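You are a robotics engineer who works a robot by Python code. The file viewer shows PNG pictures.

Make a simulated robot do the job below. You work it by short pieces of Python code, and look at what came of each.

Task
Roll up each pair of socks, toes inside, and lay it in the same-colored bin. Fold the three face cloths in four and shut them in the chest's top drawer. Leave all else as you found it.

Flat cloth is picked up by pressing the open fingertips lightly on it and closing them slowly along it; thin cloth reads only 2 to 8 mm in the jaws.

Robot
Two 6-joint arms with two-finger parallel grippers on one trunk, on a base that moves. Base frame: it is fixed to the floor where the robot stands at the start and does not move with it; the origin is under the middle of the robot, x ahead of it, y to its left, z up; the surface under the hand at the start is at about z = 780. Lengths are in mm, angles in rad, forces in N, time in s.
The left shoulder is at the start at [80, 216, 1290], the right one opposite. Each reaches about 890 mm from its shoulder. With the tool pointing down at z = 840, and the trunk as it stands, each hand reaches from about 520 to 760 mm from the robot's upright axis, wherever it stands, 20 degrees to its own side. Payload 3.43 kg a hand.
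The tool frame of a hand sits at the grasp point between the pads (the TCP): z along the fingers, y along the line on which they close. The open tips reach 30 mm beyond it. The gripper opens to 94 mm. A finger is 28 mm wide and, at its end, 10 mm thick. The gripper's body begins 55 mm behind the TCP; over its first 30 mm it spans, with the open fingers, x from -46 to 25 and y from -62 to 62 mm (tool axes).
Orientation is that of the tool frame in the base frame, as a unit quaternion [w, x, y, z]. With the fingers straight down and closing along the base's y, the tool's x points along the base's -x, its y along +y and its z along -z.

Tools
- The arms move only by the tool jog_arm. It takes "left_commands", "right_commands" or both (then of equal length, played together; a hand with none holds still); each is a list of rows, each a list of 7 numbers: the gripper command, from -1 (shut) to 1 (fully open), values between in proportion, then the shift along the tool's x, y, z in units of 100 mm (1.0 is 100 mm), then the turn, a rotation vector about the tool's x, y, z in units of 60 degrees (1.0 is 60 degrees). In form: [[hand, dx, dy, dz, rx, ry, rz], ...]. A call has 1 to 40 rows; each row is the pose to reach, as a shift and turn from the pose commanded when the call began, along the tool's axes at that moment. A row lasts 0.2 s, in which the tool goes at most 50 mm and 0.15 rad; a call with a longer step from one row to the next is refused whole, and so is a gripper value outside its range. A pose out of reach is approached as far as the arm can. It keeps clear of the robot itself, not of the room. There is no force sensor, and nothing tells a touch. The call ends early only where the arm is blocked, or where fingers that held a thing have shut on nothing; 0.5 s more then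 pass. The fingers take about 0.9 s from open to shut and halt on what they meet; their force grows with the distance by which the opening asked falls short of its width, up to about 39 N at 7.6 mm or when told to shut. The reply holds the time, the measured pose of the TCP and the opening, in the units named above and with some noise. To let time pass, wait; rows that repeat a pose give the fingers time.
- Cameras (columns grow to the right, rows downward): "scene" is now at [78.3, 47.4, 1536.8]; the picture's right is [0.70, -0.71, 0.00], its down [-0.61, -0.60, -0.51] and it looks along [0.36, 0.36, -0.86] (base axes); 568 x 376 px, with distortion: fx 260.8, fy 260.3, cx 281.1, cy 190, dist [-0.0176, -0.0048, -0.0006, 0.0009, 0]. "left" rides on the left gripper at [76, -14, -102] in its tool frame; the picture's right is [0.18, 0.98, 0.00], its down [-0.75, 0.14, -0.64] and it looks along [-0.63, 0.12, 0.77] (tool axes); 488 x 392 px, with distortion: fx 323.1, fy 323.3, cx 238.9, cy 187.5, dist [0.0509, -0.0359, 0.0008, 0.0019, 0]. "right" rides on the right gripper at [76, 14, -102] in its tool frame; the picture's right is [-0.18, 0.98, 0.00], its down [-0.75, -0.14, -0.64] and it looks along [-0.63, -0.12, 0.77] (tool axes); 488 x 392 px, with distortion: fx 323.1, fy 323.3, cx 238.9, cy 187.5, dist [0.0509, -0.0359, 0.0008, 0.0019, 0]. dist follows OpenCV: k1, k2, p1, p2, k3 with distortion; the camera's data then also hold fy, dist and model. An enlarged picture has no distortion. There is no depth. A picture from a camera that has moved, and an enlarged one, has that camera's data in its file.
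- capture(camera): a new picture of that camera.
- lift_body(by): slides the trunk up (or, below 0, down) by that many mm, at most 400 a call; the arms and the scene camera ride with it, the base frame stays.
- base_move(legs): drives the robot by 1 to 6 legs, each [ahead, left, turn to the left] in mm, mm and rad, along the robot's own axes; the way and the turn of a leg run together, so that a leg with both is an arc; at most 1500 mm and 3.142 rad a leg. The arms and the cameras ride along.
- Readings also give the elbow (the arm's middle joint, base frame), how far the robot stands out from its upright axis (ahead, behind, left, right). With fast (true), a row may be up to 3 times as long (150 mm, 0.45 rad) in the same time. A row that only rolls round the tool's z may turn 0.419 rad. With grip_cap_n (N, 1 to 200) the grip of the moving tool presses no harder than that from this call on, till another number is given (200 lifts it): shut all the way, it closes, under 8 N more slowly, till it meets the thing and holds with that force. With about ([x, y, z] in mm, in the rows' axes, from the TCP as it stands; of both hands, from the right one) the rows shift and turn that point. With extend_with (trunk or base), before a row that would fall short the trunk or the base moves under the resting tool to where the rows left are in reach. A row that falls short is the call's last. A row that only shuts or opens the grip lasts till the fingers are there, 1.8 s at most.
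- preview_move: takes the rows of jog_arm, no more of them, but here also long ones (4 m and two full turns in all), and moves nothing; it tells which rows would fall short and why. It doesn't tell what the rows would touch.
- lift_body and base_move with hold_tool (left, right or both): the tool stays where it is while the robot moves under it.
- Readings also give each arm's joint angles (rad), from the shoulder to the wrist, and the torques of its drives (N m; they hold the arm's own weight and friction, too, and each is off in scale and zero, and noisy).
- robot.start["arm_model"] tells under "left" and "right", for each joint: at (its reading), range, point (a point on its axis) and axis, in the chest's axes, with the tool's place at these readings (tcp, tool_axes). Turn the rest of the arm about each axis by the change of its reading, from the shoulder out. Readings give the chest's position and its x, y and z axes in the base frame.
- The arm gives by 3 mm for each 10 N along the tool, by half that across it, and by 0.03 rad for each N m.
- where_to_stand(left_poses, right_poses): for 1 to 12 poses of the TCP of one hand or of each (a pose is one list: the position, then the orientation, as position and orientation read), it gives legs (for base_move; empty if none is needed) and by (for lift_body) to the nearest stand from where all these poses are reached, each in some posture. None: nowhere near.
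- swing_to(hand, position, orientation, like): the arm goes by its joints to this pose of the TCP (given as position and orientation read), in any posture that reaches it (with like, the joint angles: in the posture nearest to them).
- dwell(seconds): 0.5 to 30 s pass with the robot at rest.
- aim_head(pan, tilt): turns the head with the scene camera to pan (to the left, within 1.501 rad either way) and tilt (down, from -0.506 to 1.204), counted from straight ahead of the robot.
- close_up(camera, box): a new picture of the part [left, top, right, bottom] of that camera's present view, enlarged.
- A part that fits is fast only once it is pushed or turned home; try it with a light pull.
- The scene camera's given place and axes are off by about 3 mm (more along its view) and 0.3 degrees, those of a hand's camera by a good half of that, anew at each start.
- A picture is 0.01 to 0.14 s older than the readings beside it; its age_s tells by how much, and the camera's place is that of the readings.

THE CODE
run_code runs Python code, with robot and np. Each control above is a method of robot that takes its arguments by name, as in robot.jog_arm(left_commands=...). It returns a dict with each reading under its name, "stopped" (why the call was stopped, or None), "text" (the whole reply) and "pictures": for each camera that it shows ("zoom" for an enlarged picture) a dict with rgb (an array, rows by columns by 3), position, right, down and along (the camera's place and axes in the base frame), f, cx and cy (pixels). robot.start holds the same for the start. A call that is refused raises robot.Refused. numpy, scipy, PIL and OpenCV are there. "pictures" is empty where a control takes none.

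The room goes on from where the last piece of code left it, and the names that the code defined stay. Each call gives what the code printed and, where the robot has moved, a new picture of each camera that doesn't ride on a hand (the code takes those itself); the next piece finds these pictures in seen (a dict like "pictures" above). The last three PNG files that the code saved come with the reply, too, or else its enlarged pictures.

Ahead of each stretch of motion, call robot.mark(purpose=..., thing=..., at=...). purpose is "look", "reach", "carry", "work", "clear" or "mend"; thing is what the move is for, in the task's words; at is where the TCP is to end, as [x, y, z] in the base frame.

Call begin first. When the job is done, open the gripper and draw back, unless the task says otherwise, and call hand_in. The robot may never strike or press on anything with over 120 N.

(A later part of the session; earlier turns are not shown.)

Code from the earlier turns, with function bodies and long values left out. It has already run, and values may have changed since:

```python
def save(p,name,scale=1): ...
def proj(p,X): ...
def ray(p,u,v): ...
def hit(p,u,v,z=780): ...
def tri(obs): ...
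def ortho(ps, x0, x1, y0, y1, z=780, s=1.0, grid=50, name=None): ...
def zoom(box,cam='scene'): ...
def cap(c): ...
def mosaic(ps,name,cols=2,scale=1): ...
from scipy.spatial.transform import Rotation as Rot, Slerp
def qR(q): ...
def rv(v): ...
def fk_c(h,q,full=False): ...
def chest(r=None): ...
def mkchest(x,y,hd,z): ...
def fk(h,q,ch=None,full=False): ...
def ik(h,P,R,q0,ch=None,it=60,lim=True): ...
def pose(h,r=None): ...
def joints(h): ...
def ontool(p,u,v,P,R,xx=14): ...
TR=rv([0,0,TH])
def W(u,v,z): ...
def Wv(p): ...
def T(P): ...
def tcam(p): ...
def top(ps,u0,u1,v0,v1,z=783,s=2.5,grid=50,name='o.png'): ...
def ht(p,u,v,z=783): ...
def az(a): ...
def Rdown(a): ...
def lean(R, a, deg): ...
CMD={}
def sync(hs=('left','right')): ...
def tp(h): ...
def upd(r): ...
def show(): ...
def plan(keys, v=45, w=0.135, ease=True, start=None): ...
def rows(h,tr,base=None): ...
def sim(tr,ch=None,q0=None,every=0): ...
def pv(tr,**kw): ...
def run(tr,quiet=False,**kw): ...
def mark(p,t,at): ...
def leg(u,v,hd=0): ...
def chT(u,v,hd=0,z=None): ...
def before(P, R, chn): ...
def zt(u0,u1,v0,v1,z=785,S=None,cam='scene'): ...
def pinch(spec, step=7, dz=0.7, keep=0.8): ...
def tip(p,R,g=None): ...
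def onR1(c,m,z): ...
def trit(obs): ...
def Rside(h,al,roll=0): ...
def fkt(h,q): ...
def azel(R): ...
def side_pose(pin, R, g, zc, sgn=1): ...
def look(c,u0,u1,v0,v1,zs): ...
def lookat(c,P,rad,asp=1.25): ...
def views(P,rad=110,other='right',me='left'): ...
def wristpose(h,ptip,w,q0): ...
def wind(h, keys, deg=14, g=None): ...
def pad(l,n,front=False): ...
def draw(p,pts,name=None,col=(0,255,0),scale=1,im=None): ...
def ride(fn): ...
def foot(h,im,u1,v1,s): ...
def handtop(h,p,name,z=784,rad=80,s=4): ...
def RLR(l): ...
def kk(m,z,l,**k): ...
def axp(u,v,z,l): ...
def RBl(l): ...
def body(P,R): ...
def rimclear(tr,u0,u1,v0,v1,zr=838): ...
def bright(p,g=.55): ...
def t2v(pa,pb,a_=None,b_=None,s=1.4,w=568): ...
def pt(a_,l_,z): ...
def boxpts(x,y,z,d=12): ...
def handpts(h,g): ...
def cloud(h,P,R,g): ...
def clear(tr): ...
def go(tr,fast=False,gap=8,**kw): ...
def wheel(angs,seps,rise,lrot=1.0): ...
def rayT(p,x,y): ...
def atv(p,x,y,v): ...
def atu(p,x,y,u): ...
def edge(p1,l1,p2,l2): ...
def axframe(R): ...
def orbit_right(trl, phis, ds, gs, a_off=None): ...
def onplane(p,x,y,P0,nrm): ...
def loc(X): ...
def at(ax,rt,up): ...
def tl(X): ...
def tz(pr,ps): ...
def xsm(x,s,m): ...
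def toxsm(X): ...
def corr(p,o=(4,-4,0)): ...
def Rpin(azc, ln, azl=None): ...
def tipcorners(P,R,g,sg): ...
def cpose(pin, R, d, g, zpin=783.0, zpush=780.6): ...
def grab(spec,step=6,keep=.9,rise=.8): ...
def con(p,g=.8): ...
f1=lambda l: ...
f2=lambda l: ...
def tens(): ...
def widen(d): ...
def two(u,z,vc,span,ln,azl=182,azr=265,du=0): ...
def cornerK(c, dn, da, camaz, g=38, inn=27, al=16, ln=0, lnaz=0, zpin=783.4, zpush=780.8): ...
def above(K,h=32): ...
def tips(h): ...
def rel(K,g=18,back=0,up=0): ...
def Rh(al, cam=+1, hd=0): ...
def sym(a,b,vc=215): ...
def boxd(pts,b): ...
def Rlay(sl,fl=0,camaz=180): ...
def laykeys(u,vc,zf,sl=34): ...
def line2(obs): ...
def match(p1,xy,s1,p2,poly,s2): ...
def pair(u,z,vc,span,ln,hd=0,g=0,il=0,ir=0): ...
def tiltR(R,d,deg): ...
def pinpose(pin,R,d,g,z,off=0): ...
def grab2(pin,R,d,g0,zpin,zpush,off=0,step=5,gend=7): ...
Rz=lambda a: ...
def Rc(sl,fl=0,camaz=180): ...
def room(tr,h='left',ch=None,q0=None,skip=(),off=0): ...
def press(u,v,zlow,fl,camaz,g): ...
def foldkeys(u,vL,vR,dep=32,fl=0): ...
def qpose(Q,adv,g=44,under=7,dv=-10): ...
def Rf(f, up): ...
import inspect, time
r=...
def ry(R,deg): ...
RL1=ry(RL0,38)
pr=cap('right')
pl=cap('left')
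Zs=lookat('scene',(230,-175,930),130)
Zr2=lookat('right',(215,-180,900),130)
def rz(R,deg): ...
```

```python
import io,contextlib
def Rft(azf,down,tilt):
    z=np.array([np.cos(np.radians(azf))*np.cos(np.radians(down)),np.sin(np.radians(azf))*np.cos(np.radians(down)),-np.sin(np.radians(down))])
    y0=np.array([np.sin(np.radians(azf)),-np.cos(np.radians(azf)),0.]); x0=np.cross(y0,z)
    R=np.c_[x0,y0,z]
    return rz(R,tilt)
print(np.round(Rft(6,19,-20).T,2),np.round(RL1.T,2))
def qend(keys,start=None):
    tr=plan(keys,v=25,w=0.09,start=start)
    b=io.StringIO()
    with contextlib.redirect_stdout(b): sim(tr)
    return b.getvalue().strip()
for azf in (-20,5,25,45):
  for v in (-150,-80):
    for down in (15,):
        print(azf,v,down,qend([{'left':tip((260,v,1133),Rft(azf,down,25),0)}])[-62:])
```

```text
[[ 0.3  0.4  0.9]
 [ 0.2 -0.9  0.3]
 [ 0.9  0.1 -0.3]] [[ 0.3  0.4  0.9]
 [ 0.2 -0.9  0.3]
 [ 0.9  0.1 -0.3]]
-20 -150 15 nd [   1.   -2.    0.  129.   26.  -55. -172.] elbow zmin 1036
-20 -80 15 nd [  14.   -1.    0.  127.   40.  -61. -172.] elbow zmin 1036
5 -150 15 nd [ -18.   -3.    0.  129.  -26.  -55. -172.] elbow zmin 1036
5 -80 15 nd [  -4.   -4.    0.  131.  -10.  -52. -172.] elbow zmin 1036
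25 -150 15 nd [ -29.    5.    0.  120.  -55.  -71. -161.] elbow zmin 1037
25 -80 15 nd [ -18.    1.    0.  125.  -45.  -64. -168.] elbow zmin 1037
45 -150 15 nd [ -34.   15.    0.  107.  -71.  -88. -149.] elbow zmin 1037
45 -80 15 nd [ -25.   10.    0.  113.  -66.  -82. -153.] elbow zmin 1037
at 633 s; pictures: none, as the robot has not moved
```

```python
RL2=Rft(28,15,27)
tr=plan([{'left':tip((250,-88,1133),RL2,0)}],v=20,w=0.08)
mark('work','yellow face cloth',tr['left'][-1][0])
print(room(tr)>8 and go(tr))
```

```text
hand {}
forearm {}
left 11 rows; worst 0.0 min [ -22.   -2.    0.  125.  -51.  -69. -166.] max [ -21.    1.    0.  131.  -30.  -63. -139.] end [ -21.    1.    0.  125.  -51.  -68. -166.] elbow zmin 1037
hand gap min 189 at row 0 lowest {'left': 1088}
every row is in reach
t 635.8 stopped None chest [-329.1 -300.8 1399.7] hd 0.8
  left [ 225.  -101.4 1141.2] err [0.6 0.2 0.4] [-0.  -0.1 -0.3] open 2.7 q [ -21.    1.    0.  125.  -50.  -68. -167.] tau [-0.24, 8.33, 0.07, 7.51, -0.96, 1.02, 0.03]
  right [ 237.7 -386.6  955.6] err [-0.5  1.2  1.3] [ 0.  -0.3  0.1] open 45.2 q [   4.   25.    0.   72.   50. -103.  -92.] tau [-0.06, 12.8, -0.23, 9.4, 1.1, -0.06, 0.03]
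True
at 636 s; pictures: scene
```

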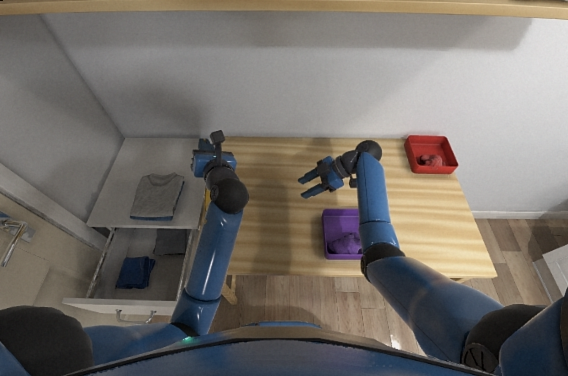

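```python
time.sleep(2)
Zs=lookat('scene',(240,-150,930),170); Zr2=lookat('right',(240,-150,900),150)
save(con(Zs),'a.png',2); save(con(Zr2),'b.png',2)
```

```text
at 639 s; pictures: a.png, b.png
```

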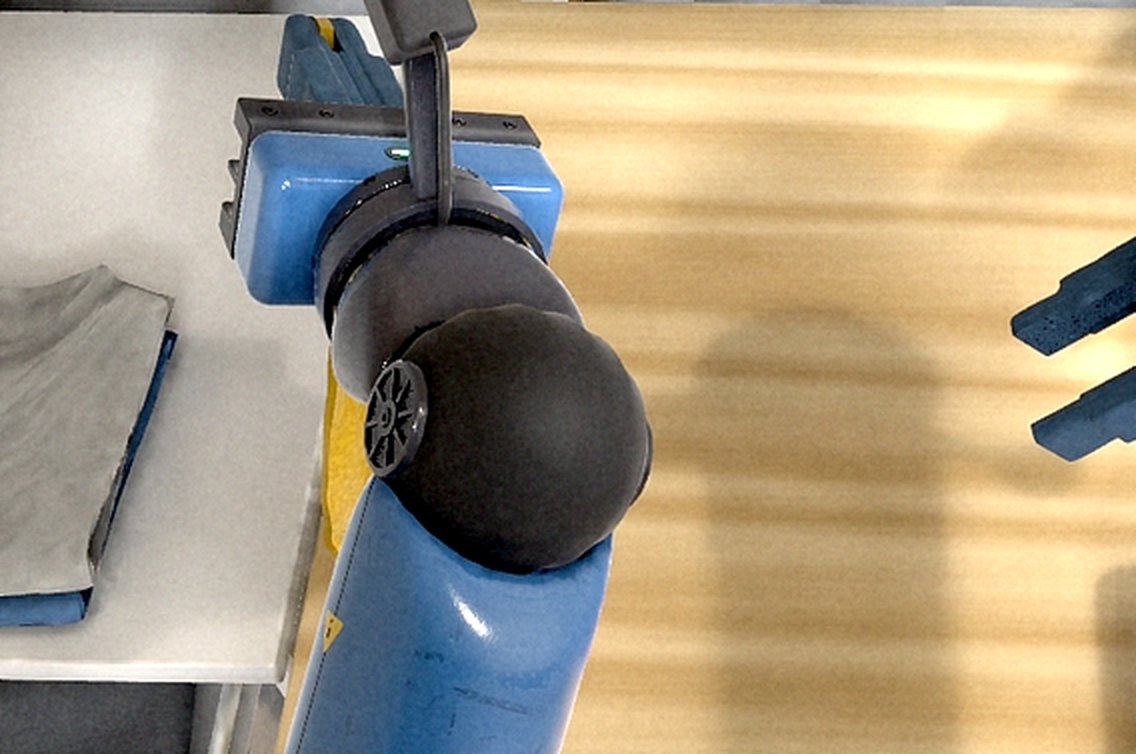

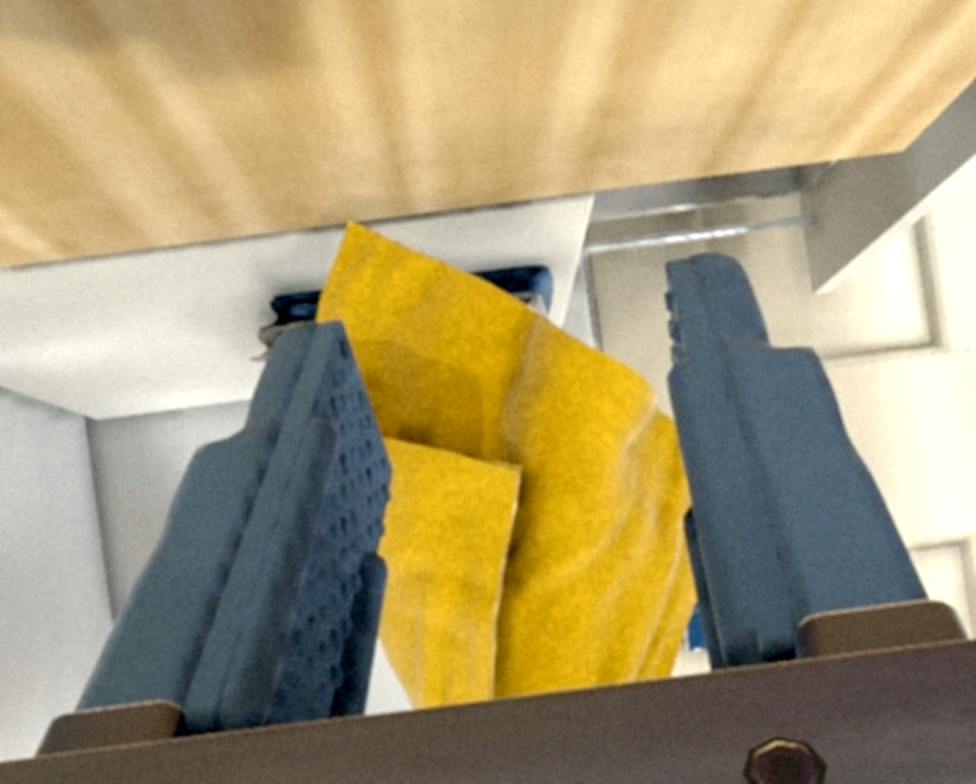

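```python
pr=cap('right'); pl=cap('left'); Zs2=lookat('scene',(150,-60,940),130)
save(con(pr),'a.png',2); save(con(pl),'b.png',2); save(con(Zs2),'c.png',2)
for xy in [(350,222),(520,465),(650,388),(690,420),(695,590)]:
    print(xy,[np.round(atv(Zr2,xy[0]/2,xy[1]/2,v)) for v in (-60,-100,-140)])
```

```text
(350, 222) [array([293., -60., 799.]), array([ 288., -100.,  813.]), array([ 284., -140.,  828.])]
(520, 465) [array([230., -60., 921.]), array([ 231., -100.,  925.]), array([ 232., -140.,  929.])]
(650, 388) [array([165., -60., 894.]), array([ 171., -100.,  900.]), array([ 178., -140.,  906.])]
(690, 420) [array([148., -60., 911.]), array([ 156., -100.,  916.]), array([ 164., -140.,  921.])]
(695, 590) [array([157., -60., 990.]), array([ 164., -100.,  988.]), array([ 172., -140.,  986.])]
at 640 s; pictures: a.png, b.png, c.png
```

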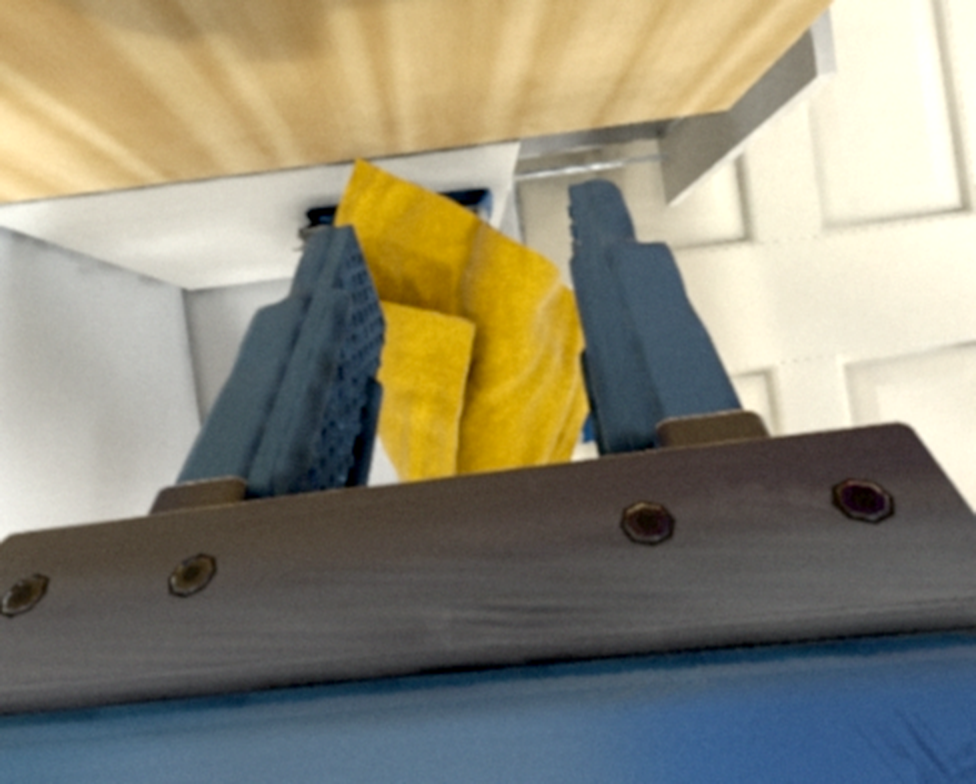

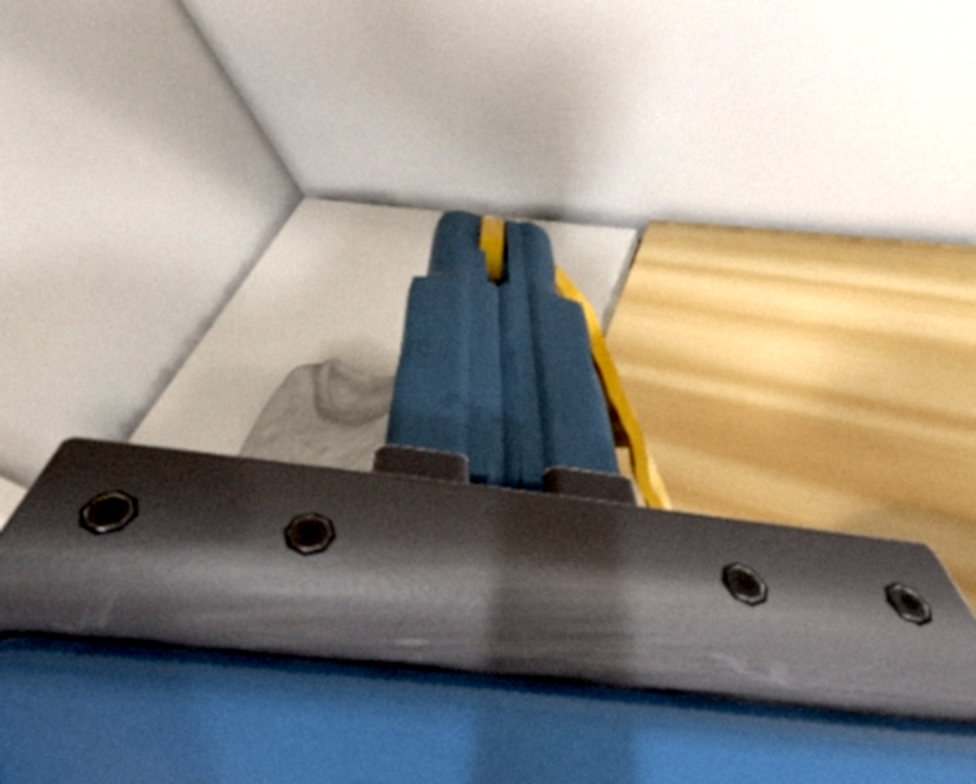

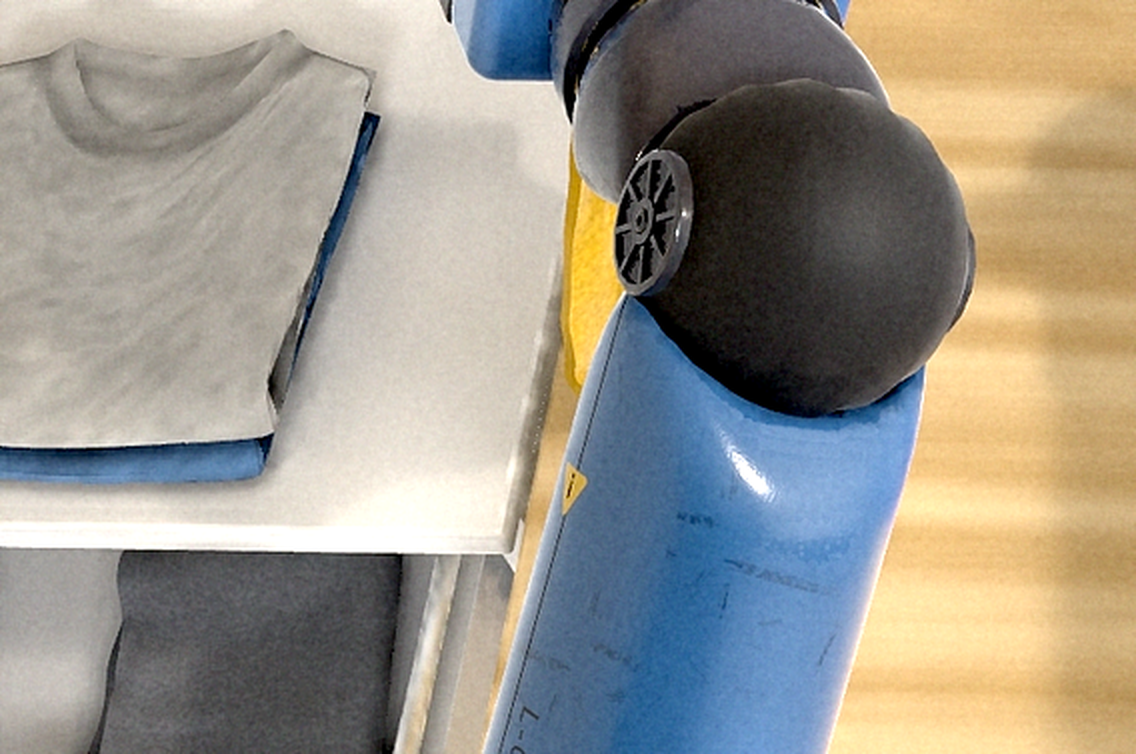

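```python
Zs3=zoom([190,180,226,216]) if False else lookat('scene',(150,-60,945),55)
Zr3=lookat('right',(165,-70,950),70)
save(con(Zs3),'a.png',2); save(con(Zr3),'b.png',2)
poly=[(575,140),(570,250),(567,340),(580,390)]
for xy in [(670,680),(695,590),(730,455)]:
    print(xy,match(Zr2,xy,2,Zs2,poly,2))
```

```text
(670, 680) (0.4, [177.0, -77.8, 1027.9], [574.0, 163.0])
(695, 590) (0.4, [158.5, -70.0, 989.7], [569.0, 278.0])
(730, 455) (14.4, [139.3, -64.9, 934.3], [580.0, 390.0])
at 640 s; pictures: a.png, b.png
```

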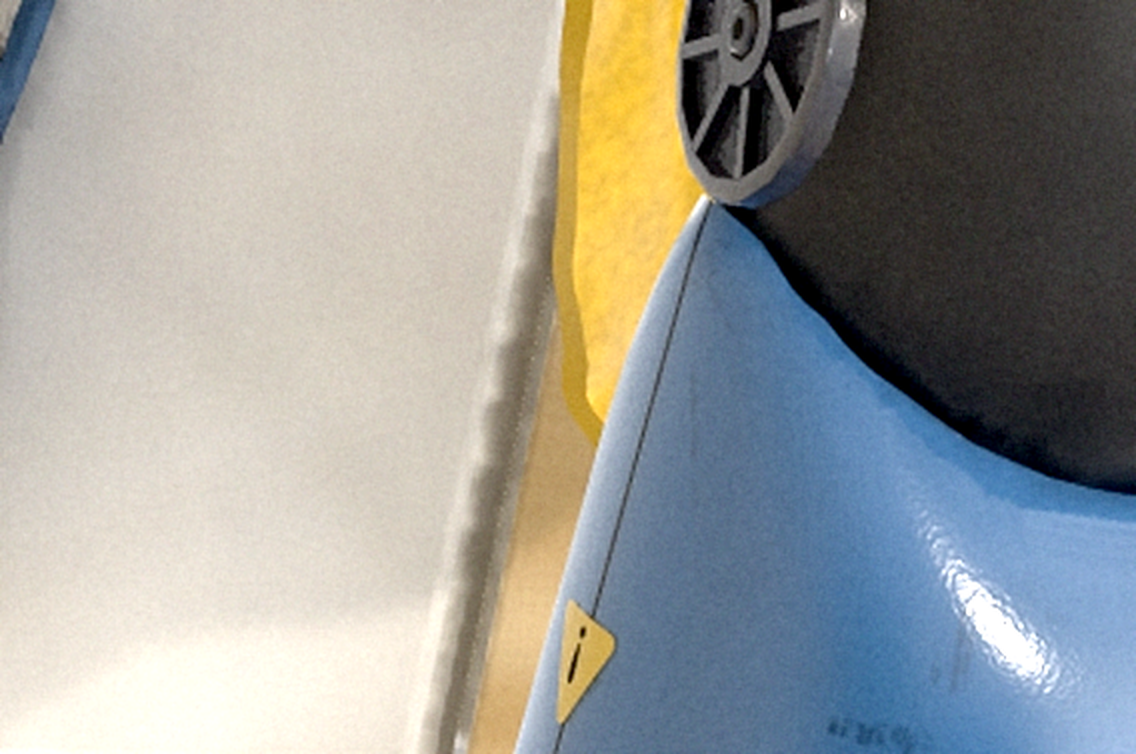

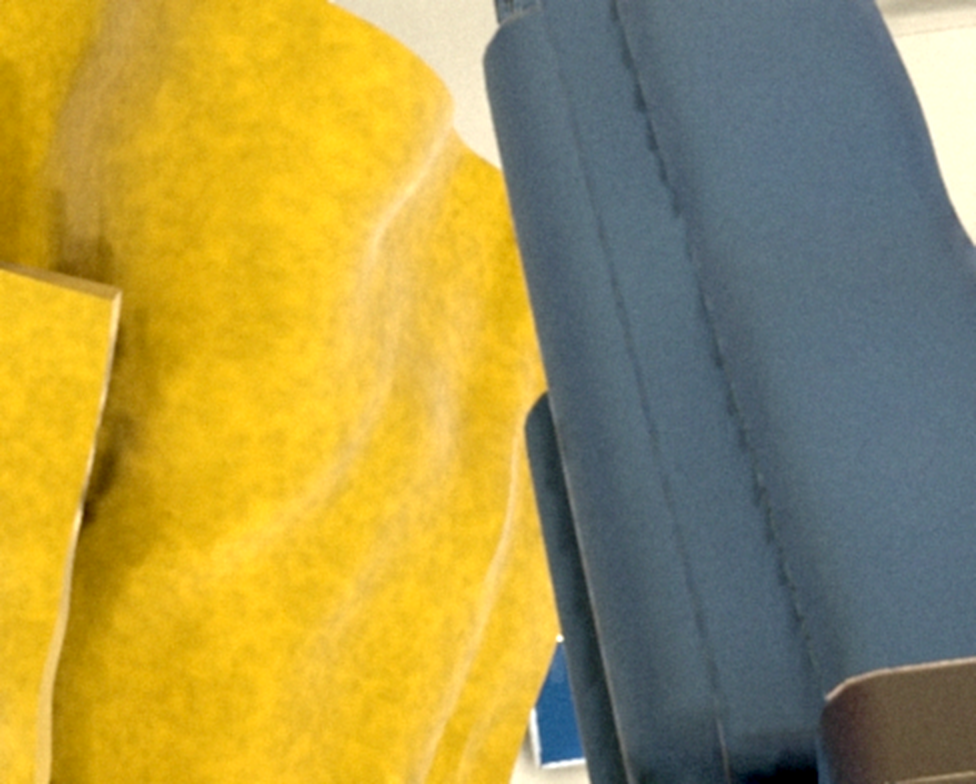

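```python
import types
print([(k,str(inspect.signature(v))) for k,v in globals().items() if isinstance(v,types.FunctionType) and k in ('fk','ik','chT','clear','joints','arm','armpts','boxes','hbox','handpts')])
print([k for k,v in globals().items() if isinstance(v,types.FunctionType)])
for azf,down in [(35,18),(45,18),(30,25)]:
    Rg=Rft(azf,down,180)
    Sg=np.array([150,-66,940.])
    keys=[{'right':tip((130,-250,950),Rft(65,30,180),46)},{'right':tip(Sg-70*Rg[:,2],Rg,50)},{'right':tip(Sg,Rg,50)}]
    print(azf,down,qend(keys))
```

```text
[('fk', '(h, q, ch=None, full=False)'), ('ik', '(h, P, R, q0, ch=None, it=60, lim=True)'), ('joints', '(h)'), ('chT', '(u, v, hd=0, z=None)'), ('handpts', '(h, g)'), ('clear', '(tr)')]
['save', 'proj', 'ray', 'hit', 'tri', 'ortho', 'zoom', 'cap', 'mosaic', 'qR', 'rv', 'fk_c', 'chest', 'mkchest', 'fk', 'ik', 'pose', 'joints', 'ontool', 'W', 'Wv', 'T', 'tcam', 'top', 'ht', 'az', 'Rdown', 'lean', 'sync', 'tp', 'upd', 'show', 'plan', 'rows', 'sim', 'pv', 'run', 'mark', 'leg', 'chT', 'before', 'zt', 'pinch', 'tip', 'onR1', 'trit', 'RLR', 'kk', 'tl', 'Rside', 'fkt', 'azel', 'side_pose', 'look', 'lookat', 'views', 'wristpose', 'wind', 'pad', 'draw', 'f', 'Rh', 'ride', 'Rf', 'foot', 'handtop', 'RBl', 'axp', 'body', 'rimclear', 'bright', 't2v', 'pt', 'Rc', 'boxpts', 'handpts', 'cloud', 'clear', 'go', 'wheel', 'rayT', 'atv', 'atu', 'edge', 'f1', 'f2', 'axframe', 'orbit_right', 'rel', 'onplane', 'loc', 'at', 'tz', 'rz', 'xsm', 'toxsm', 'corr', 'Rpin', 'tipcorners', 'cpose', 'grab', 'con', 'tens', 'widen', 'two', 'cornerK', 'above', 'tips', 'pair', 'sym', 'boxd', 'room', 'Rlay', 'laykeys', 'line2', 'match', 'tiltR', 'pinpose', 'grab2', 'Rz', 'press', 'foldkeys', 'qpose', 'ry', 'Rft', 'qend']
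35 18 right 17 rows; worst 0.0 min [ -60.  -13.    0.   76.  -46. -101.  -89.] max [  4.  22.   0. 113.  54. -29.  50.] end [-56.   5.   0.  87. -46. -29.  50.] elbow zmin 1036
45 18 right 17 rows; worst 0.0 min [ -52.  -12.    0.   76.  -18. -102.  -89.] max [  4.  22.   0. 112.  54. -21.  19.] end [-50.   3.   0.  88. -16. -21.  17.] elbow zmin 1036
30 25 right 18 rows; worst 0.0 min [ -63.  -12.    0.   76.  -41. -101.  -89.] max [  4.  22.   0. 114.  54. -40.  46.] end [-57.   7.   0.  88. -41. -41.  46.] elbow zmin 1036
at 640 s; pictures: none, as the robot has not moved
```

```python
o=fk('left',joints('left'),full=True)
print(type(o),len(o)); 
for x in o: print(np.round(np.array(x),1) if not isinstance(x,(list,tuple)) else [np.round(np.array(y),1).tolist() for y in x])
```

```text
<class 'tuple'> 4
[ 598.9  130.5 1141. ]
[[ 0.5  0.5  0.8]
 [-0.2 -0.8  0.6]
 [ 0.9 -0.4 -0.3]]
[[ 127.1   56.7 1501.8]
 [ 127.    56.7 1399.9]
 [ 128.6   56.5 1291.2]
 [ 168.6   50.2 1038. ]
 [ 271.4   34.  1067.6]
 [ 444.1    6.9 1194.1]
 [ 497.    49.1 1176. ]]
[[ 0.  -0.   1. ]
 [-0.2 -1.   0. ]
 [ 0.   0.   0. ]
 [-0.2 -1.   0. ]
 [-0.8  0.1 -0.6]
 [ 0.3 -0.7 -0.6]
 [-0.8 -0.6  0.3]]
at 640 s; pictures: none, as the robot has not moved
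```

```python
def armline(h,q):
    p,R,pts,ax=fk(h,q,full=True)
    L=[pts[3],pts[4],pts[5],pts[6],p-55*R[:,2]]
    return np.vstack([np.linspace(L[i],L[i+1],15) for i in range(4)])
def armgap(tr):
    q={h:np.array(joints(h)) for h in ('left','right')}
    n=max(len(v) for v in tr.values()); out=[]
    for i in range(n):
        for h in tr:
            p,R,g=tr[h][min(i,len(tr[h])-1)]
            r=ik(h,W(p),TR@R if False else Rw(R),q[h]); q[h]=np.array(r[0]) if isinstance(r,tuple) else r
        a=armline('left',q['left']); b=armline('right',q['right'])
        out.append(np.linalg.norm(a[:,None]-b[None],axis=2).min())
    return np.round(out)
print(np.round(TR,3), np.round(fk('left',joints('left'))[1],2), np.round(CMD['left'][1],2))
r=ik('left',W(CMD['left'][0]),TR@CMD['left'][1],np.array(joints('left'))); print(r)
```

```text
[[ 1.  -0.2  0. ]
 [ 0.2  1.   0. ]
 [ 0.   0.   1. ]] [[ 0.5  0.5  0.8]
 [-0.2 -0.8  0.6]
 [ 0.9 -0.4 -0.3]] [[ 0.4  0.3  0.8]
 [-0.3 -0.8  0.5]
 [ 0.9 -0.4 -0.3]]
Traceback (most recent call last):
  File "code292", line 16, in <module>
    r=ik('left',W(CMD['left'][0]),TR@CMD['left'][1],np.array(joints('left'))); print(r)
                ~^^^^^^^^^^^^^^^^
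TypeError: W() missing 2 required positional arguments: 'v' and 'z'
at 640 s; pictures: none, as the robot has not moved
```

```python
r=ik('left',W(*CMD['left'][0]),TR@CMD['left'][1],np.array(joints('left'))); print(r)
def armgap(tr):
    q={h:np.array(joints(h)) for h in ('left','right')}
    n=max(len(v) for v in tr.values()); out=[]
    for i in range(n):
        for h in tr:
            p,R,g=tr[h][min(i,len(tr[h])-1)]
            r=ik(h,W(*p),TR@R,q[h]); q[h]=np.array(r[0]) if isinstance(r,tuple) else r
        a=armline('left',q['left']); b=armline('right',q['right'])
        out.append(np.linalg.norm(a[:,None]-b[None],axis=2).min())
    return np.round(out)
for azf,down in [(35,18),(42,12),(45,18)]:
    Rg=Rft(azf,down,180)
    Sg=np.array([150,-66,940.])
    keys=[{'right':tip((130,-250,950),Rft(65,25,180),46)},{'right':tip(Sg-70*Rg[:,2],Rg,50)},{'right':tip(Sg,Rg,50)}]
    tr=plan(keys,v=35,w=0.12); print(azf,down,armgap(tr), clear(tr), room(tr,'right'))
```

```text
(array([-0.4,  0. ,  0. ,  2.2, -0.9, -1.2, -2.9]), np.float64(0.0078061212435765115), np.float64(2.7394678366599526e-05))
hand gap min 76 at row 12 lowest {'right': 887}
hand {}
forearm {}
35 18 [340. 320. 299. 279. 259. 239. 211. 179. 145. 113.  94.  97. 106.] 76.49209598565614 86
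hand gap min 85 at row 12 lowest {'right': 872}
hand {}
forearm {}
42 12 [340. 320. 299. 279. 261. 243. 221. 196. 171. 149. 135. 137. 142.] 85.24104703042958 87
hand gap min 70 at row 11 lowest {'right': 887}
hand {}
forearm {}
45 18 [340. 321. 301. 281. 263. 244. 220. 193. 165. 139. 124. 126. 131.] 70.39161789434146 85
at 640 s; pictures: none, as the robot has not moved
```

```python
Rg=Rft(42,10,180); Sg=np.array([150,-66,940.])
keys=[{'right':tip((135,-255,945),Rft(66,22,180),46)},{'right':tip(Sg-78*Rg[:,2]+[0,0,4],Rg,54)}]
tr=plan(keys,v=35,w=0.12); print(armgap(tr))
mark('reach','yellow face cloth',tr['right'][-1][0])
print(room(tr,'right')>8 and go(tr))
time.sleep(1)
pr=cap('right'); save(con(pr),'a.png',2)
Zr4=lookat('right',(145,-68,945),60); save(con(Zr4),'b.png',2)
```

```text
[342. 325. 307. 290. 273. 256. 234. 211. 186. 159. 144.]
hand {}
forearm {}
right 11 rows; worst 0.0 min [ -55.  -14.    0.   76.  -53. -101.  -89.] max [  4.  21.   0. 107.  60. -13.  55.] end [-55.  -9.   0.  99. -53. -17.  55.] elbow zmin 1036
hand gap min 102 at row 10 lowest {'right': 885}
every row is in reach
t 643.5 stopped None chest [-329.4 -301.2 1399.8] hd 0.8
  left [ 224.5 -101.9 1141.6] err [ 0.1 -0.3  0.8] [ 0.2 -0.1 -0.3] open 2.7 q [ -21.    1.    0.  125.  -50.  -68. -167.] tau [-0.16, 8.5, -0.07, 7.54, -0.92, 0.92, 0.0]
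  right [  69.4 -136.1  962.9] err [-1.6  1.   0.1] [-0.1 -0.3  0.3] open 54.2 q [-55.  -9.   0.  99. -54. -17.  55.] tau [0.17, 5.33, -0.12, 11.03, -0.24, 0.62, 0.01]
True
at 644 s; pictures: scene, a.png, b.png
```

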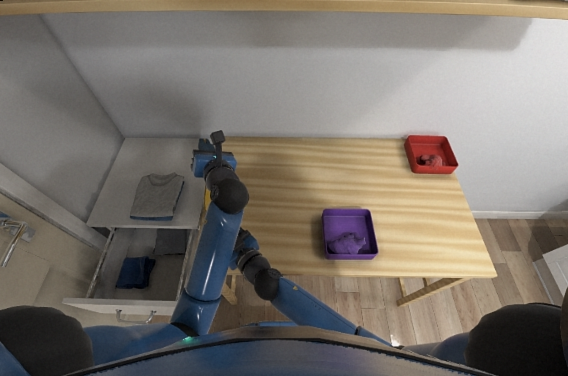

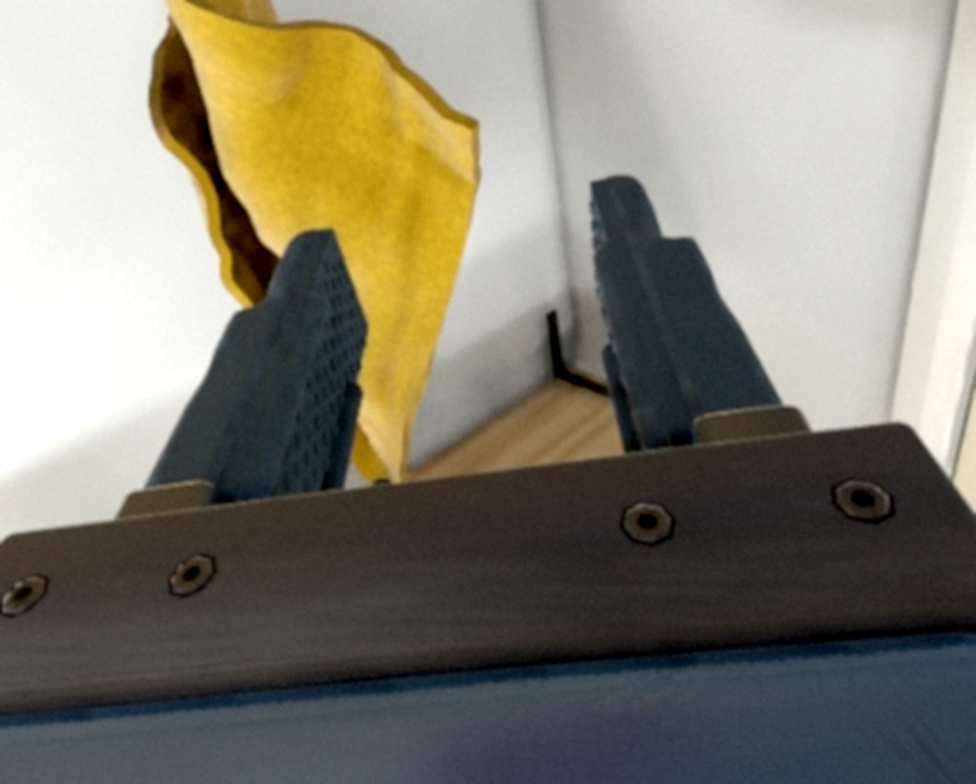

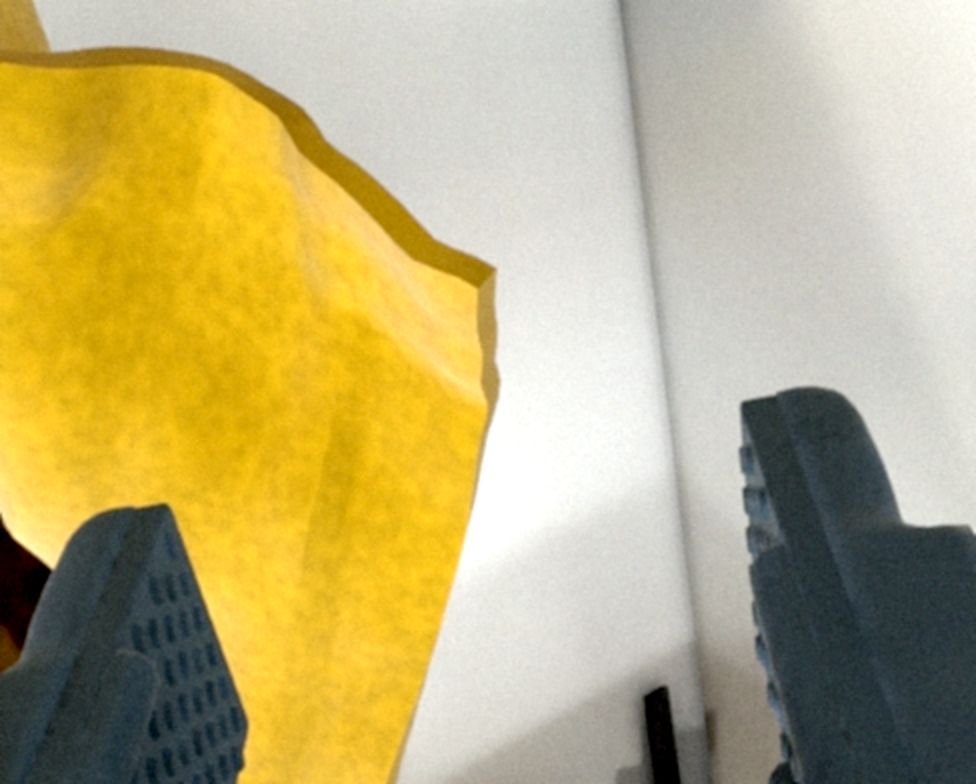

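```python
Zs4=lookat('scene',(150,-60,945),55); save(con(Zs4),'a.png',2)
poly=[(578,0),(568,110),(563,280),(577,400),(600,435),(640,490)]
for xy in [(487,277),(486,340),(490,395),(470,520),(440,640),(400,770)]:
    print(xy,match(Zr4,xy,2,Zs3,poly,2))
# lower edge with the earlier right picture
polyB=[(300,0),(440,75),(455,130),(500,170),(600,250),(700,330)]
for xy in [(425,247),(295,115),(200,58)]:
    print('low',xy,match(Zr4,xy,2,Zr3,polyB,2))
print([np.round(atu(Zr4,487/2,277/2,u),1) for u in (120,130,140)])
```

```text
(487, 277) (0.0, [155.6, -58.6, 942.0], [571.0, 351.0])
(486, 340) (0.0, [156.7, -60.0, 950.9], [567.0, 314.0])
(490, 395) (0.0, [156.1, -61.6, 958.9], [564.0, 289.0])
(470, 520) (0.0, [161.7, -65.8, 978.5], [566.0, 184.0])
(440, 640) (0.0, [170.6, -70.6, 999.7], [574.0, 48.0])
(400, 770) (9.2, [168.6, -80.6, 1018.9], [578.0, 0.0])
low (425, 247) (0.0, [140.5, -80.1, 932.8], [626.0, 271.0])
low (295, 115) (0.2, [158.5, -84.0, 915.0], [513.0, 180.0])
low (200, 58) (0.0, [168.3, -90.5, 906.1], [455.0, 130.0])
[array([120. , -87. , 934.9]), array([130. , -79. , 936.9]), array([140. , -71.1, 938.9])]
at 644 s; pictures: a.png
```

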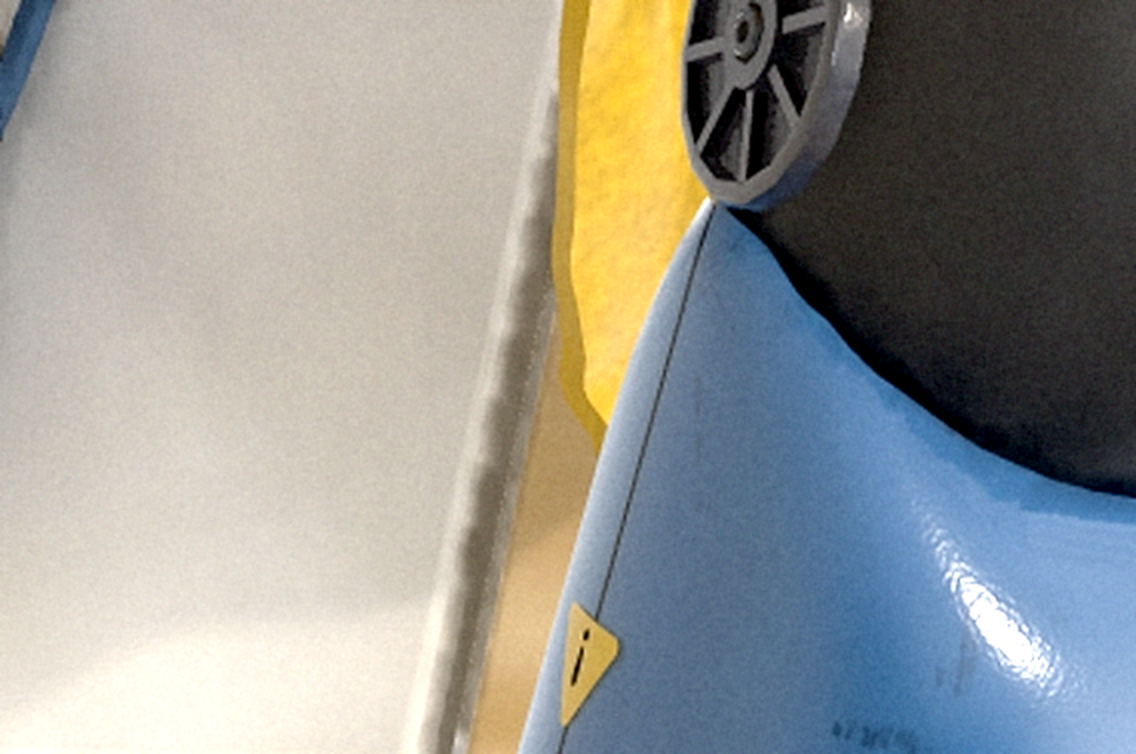

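```python
print('bend',trit([(Zr4,490/2,395/2),(Zs3,577/2,400/2)]))
print('bend2',trit([(Zr4,490/2,395/2),(Zs3,563/2,280/2)]))
print('f',Zr4['f'],T(Zr4['position']))
for u in (125,135,145,155):
    P=atu(Zr4,487/2,277/2,u); d=np.linalg.norm(P-T(Zr4['position']))
    print(u,np.round(P,1),'4mm ->',round(4/d*Zr4['f']*2,1),'px; scene',np.round(np.array(pt(Zs3,P))*2) if False else np.round(np.array(proj(Zs3,W(*P)))*2),'r3',np.round(np.array(proj(Zr3,W(*P)))*2), 'distP',round(np.linalg.norm(P-np.array([250,-88,1133]))))
for u in (135,145,155):
    P=atu(Zr4,490/2,395/2,u); print('bend',np.round(P,1),np.round(np.array(proj(Zs3,W(*P)))*2),np.round(np.array(proj(Zr3,W(*P)))*2))
Zr5=lookat('right',(140,-72,942),28); save(con(Zr5),'b.png',2)
```

```text
bend (array([142.7, -67.9, 955.4]), array([3.3, 3.3]))
bend2 (array([157.3, -61.1, 959.2]), array([0.3, 0.3]))
f 722.9 [ -24.7 -202.7  906.1]
125 [125.  -83.  935.9] 4mm -> 29.8 px; scene [[719. 567.]] r3 [[721. 275.]] distP 233
135 [135.  -75.  937.9] 4mm -> 27.9 px; scene [[670. 496.]] r3 [[655. 298.]] distP 227
145 [145.  -67.1 939.9] 4mm -> 26.3 px; scene [[622. 425.]] r3 [[590. 321.]] distP 221
155 [155.  -59.1 941.8] 4mm -> 24.8 px; scene [[574. 356.]] r3 [[528. 343.]] distP 215
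bend [135.  -78.1 952.7] [[667. 446.]] [[670. 381.]]
bend [145.  -70.3 955.7] [[618. 372.]] [[607. 408.]]
bend [155.  -62.5 958.6] [[569. 298.]] [[545. 434.]]
at 644 s; pictures: b.png
```

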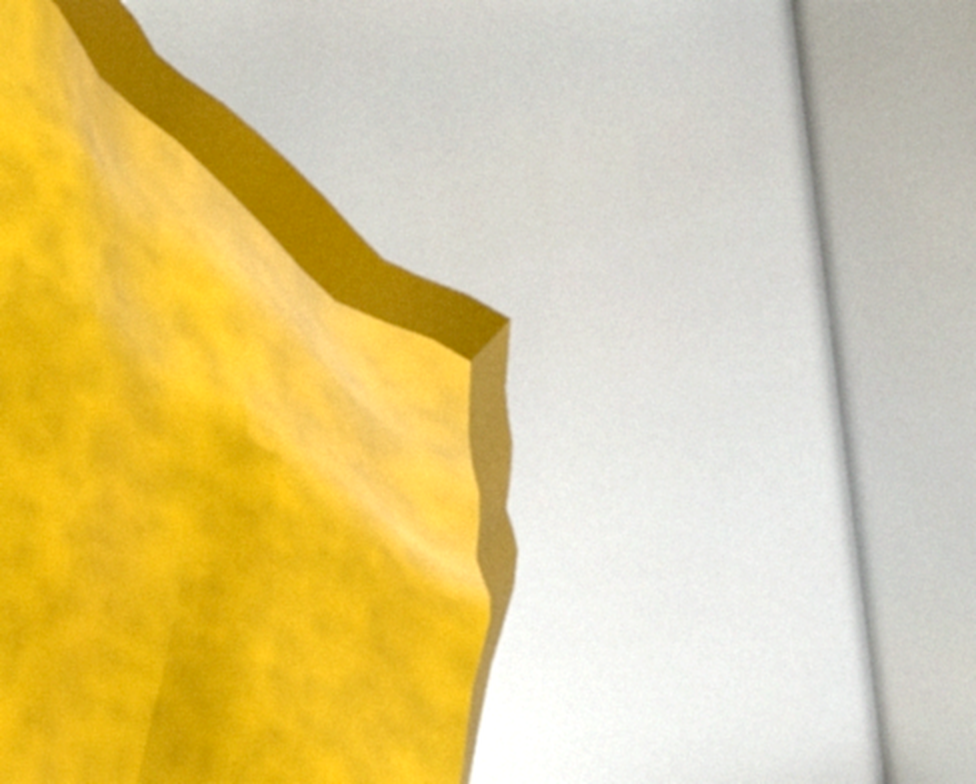

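```python
cZ=corr(Zs3)
print('bend',trit([(Zr4,490/2,395/2),(cZ,577/2,400/2)]))
for xy in [(487,277),(490,395),(470,520),(440,640)]:
    print(xy,match(Zr4,xy,2,cZ,[(578,0),(568,110),(563,280),(577,400),(600,435),(640,490)],2))
Pn=np.array([250,-88,1133.]); S0=np.array([140,-71,939.])
def yawed(P,dy,Pnew): 
    c,s=np.cos(np.radians(dy)),np.sin(np.radians(dy)); d=P-Pn
    return Pnew+np.array([c*d[0]-s*d[1],s*d[0]+c*d[1],d[2]])
for dy,Pnew in [(0,Pn),(15,Pn+[10,20,0]),(22,Pn+[10,35,0])]:
  for azf,down in [(30,10),(20,5),(36,14)]:
    Rg=Rft(azf,down,180); Sn=yawed(S0,dy,Pnew); Sg=Sn+np.array([0,0,12])+20*Rg[:,2]
    keys=[{'left':tip(Pnew,Rft(28+dy,15,27),0),'right':tip(Sg-60*Rg[:,2],Rg,54)},{'left':tip(Pnew,Rft(28+dy,15,27),0),'right':tip(Sg,Rg,54)}]
    tr=plan(keys,v=25,w=0.09); print(dy,azf,down,np.round(Sn),armgap(tr), 'off',azf-(-13+dy))
```

```text
bend (array([144.8, -69.8, 955.7]), array([0.5, 0.5]))
(487, 277) (2.4, [142.6, -70.6, 939.3], [619.0, 462.0])
(490, 395) (0.0, [147.0, -68.7, 956.2], [575.0, 382.0])
(470, 520) (0.2, [154.9, -70.8, 975.8], [564.0, 263.0])
(440, 640) (0.0, [164.5, -74.8, 996.8], [568.0, 123.0])
0 30 10 [140. -71. 939.] [136. 119. 101.  99. 106. 113.] off 43
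0 20 5 [140. -71. 939.] [138. 126. 113. 103.  96.  97. 104. 108.] off 33
0 36 14 [140. -71. 939.] [131. 108. 104. 108. 115.] off 49
15 30 10 [149. -80. 939.] [135. 119. 103.  91.  90.  93.  98.] off 28
15 20 5 [149. -80. 939.] [136. 121. 107. 100.  94.  95.  99. 102.] off 18
15 36 14 [149. -80. 939.] [136. 120. 106.  93.  93.  94.  98.] off 34
22 30 10 [152. -78. 939.] [137. 124. 111.  99.  91.  89.  91.  94.] off 21
22 20 5 [152. -78. 939.] [135. 119. 105.  99.  93.  94.  99. 101.] off 11
22 36 14 [152. -78. 939.] [137. 125. 112. 100.  88.  87.  88.  91.] off 27
at 644 s; pictures: none, as the robot has not moved
```

```python
Rg=Rft(22,1,180); Sg=np.array([162.5,-72,947.])
keys=[{'right':tip(Sg-42*Rg[:,2]+[0,-3,0],Rg,48)},{'right':tip(Sg,Rg,44)}]
tr=plan(keys,v=18,w=0.08); print(armgap(tr)); print(room(tr,'right')); sim(tr); clear(tr); pv(tr)
```

```text
[142. 138. 134. 130. 127. 126. 127. 129. 131.]
hand {}
forearm {}
74
right 9 rows; worst 0.0 min [ -65.   -9.    0.   69. -102.  -44.   65.] max [-56.  10.   0.  98. -64. -19. 106.] end [ -61.   10.    0.   69. -102.  -41.  106.] elbow zmin 1036
hand gap min 103 at row 8 lowest {'right': 854}
right hand would fall short: row 3, 4, 5, 6, 7, 8, 9 (row 3: the arm would meet the robot's body; short by 5.0 mm and 0.052 rad; no clear posture reaches the last pose from here; it does with the base 0.0 mm ahead and 100.0 to the left; it does with the tool turned by [-0.105, 0.157, 0.192] rad about the base axes; with extend_with the robot looks for a place from which the rows are in reach)
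at 644 s; pictures: scene
```

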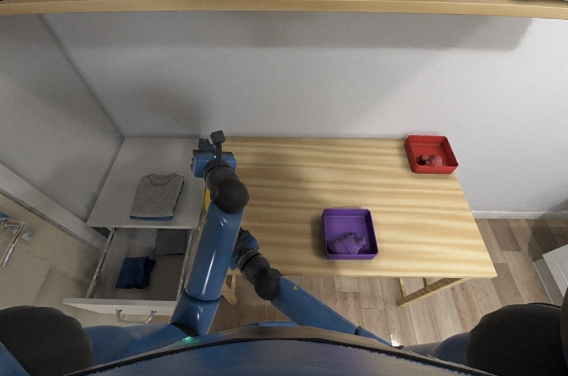

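```python
for dP,dy,azf in [((45,-30,0),0,24),((60,-40,0),6,28),((70,0,0),6,28)]:
    Pnew=Pn+np.array(dP); Rg=Rft(azf,1,180); Sg=yawed(np.array([162.5,-72,947.]),dy,Pnew)
    KL=tip(Pnew,Rft(28+dy,15,27),0)
    keys=[{'left':KL,'right':tip(Sg-50*Rg[:,2]+[0,-3,0],Rg,48)},{'left':KL,'right':tip(Sg,Rg,44)}]
    tr=plan(keys,v=18,w=0.08); print(dP,armgap(tr)); sim(tr); pv(tr)
```

```text
(45, -30, 0) [142. 138. 136. 136. 137. 139. 140. 141. 141.]
left 9 rows; worst 0.0 min [ -23.    2.    0.  115.  -53.  -68. -166.] max [ -21.    9.    0.  123.  -51.  -68. -164.] end [ -23.    9.    0.  115.  -53.  -68. -164.] elbow zmin 1039
right 9 rows; worst 0.0 min [ -56.   -9.    0.   70. -107.  -33.   64.] max [-52.   9.   0.  97. -62. -17. 110.] end [ -52.    9.    0.   70. -107.  -31.  110.] elbow zmin 1036
every row is in reach
(60, -40, 0) [144. 145. 145. 146. 148. 151. 151. 150. 149.]
left 9 rows; worst 0.0 min [ -25.    3.    0.  108.  -59.  -73. -165.] max [ -22.   14.    0.  123.  -52.  -69. -158.] end [ -25.   14.    0.  108.  -59.  -73. -158.] elbow zmin 1040
right 9 rows; worst 0.0 min [ -54.   -9.    0.   73. -114.  -22.   61.] max [-47.   7.   0.  98. -60. -16. 116.] end [ -47.    7.    0.   73. -114.  -22.  116.] elbow zmin 1036
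every row is in reach
(70, 0, 0) [143. 141. 140. 139. 141. 143. 143. 142. 141.]
left 9 rows; worst 0.0 min [ -21.    3.    0.  109.  -55.  -69. -166.] max [ -19.   13.    0.  123.  -51.  -68. -161.] end [ -20.   13.    0.  109.  -55.  -69. -161.] elbow zmin 1040
right 9 rows; worst 0.0 min [ -54.   -8.    0.   64. -116.  -26.   61.] max [-49.  13.   0.  97. -60. -16. 119.] end [ -49.   13.    0.   64. -116.  -25.  119.] elbow zmin 1036
every row is in reach
at 644 s; pictures: scene
```

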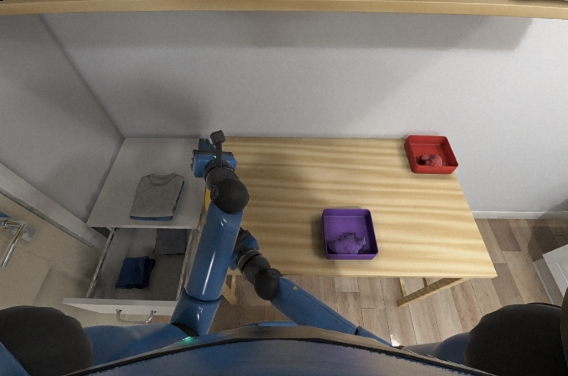

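```python
Pnew=Pn+np.array([45,-30,0]); Rg=Rft(24,1,180); Sg=yawed(np.array([162.5,-72,947.]),0,Pnew)
KL=tip(Pnew,Rft(28,15,27),0)
keys=[{'left':KL,'right':tip(Sg-50*Rg[:,2]+[0,-1,0],Rg,46)}]
tr=plan(keys,v=12,w=0.06)
mark('reach','yellow face cloth',tr['right'][-1][0])
print(room(tr,'right')>8 and go(tr))
time.sleep(2)
Zr6=lookat('right',S0+[45,-30,5],55); save(con(Zr6),'a.png',2)
Zs6=lookat('scene',S0+[50,-30,5],55); save(con(Zs6),'b.png',2)
print(np.round(np.array(proj(Zr6,W(*(S0+[45,-30,0]))))*2))
```

```text
hand {}
forearm {}
left 7 rows; worst 0.0 min [ -23.    2.    0.  115.  -53.  -68. -166.] max [ -21.    9.    0.  124.  -51.  -68. -164.] end [ -23.    9.    0.  115.  -53.  -68. -164.] elbow zmin 1039
right 7 rows; worst 0.0 min [ -56.   -9.    0.   79. -102.  -34.   62.] max [-55.   1.   0.  98. -60. -17. 105.] end [ -56.    1.    0.   79. -102.  -34.  105.] elbow zmin 1036
hand gap min 103 at row 0 lowest {'left': 1088, 'right': 855}
every row is in reach
t 645.6 stopped None chest [-329.5 -300.9 1399.8] hd 0.8
  left [ 269.7 -131.2 1141.5] err [0.3 0.4 0.7] [ 0.2 -0.  -0.4] open 2.7 q [ -23.    8.    0.  116.  -52.  -68. -164.] tau [0.12, 11.64, 0.01, 7.36, -0.89, 0.87, -0.04]
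  right [ 133.  -134.5  949.6] err [-1.5  1.   1.2] [ 0.1 -0.3  0.3] open 45.2 q [ -56.    1.    0.   80. -102.  -34.  105.] tau [0.23, 7.86, -0.2, 10.77, -0.74, -0.27, 0.01]
True
[[484. 314.]]
at 648 s; pictures: scene, a.png, b.png
```

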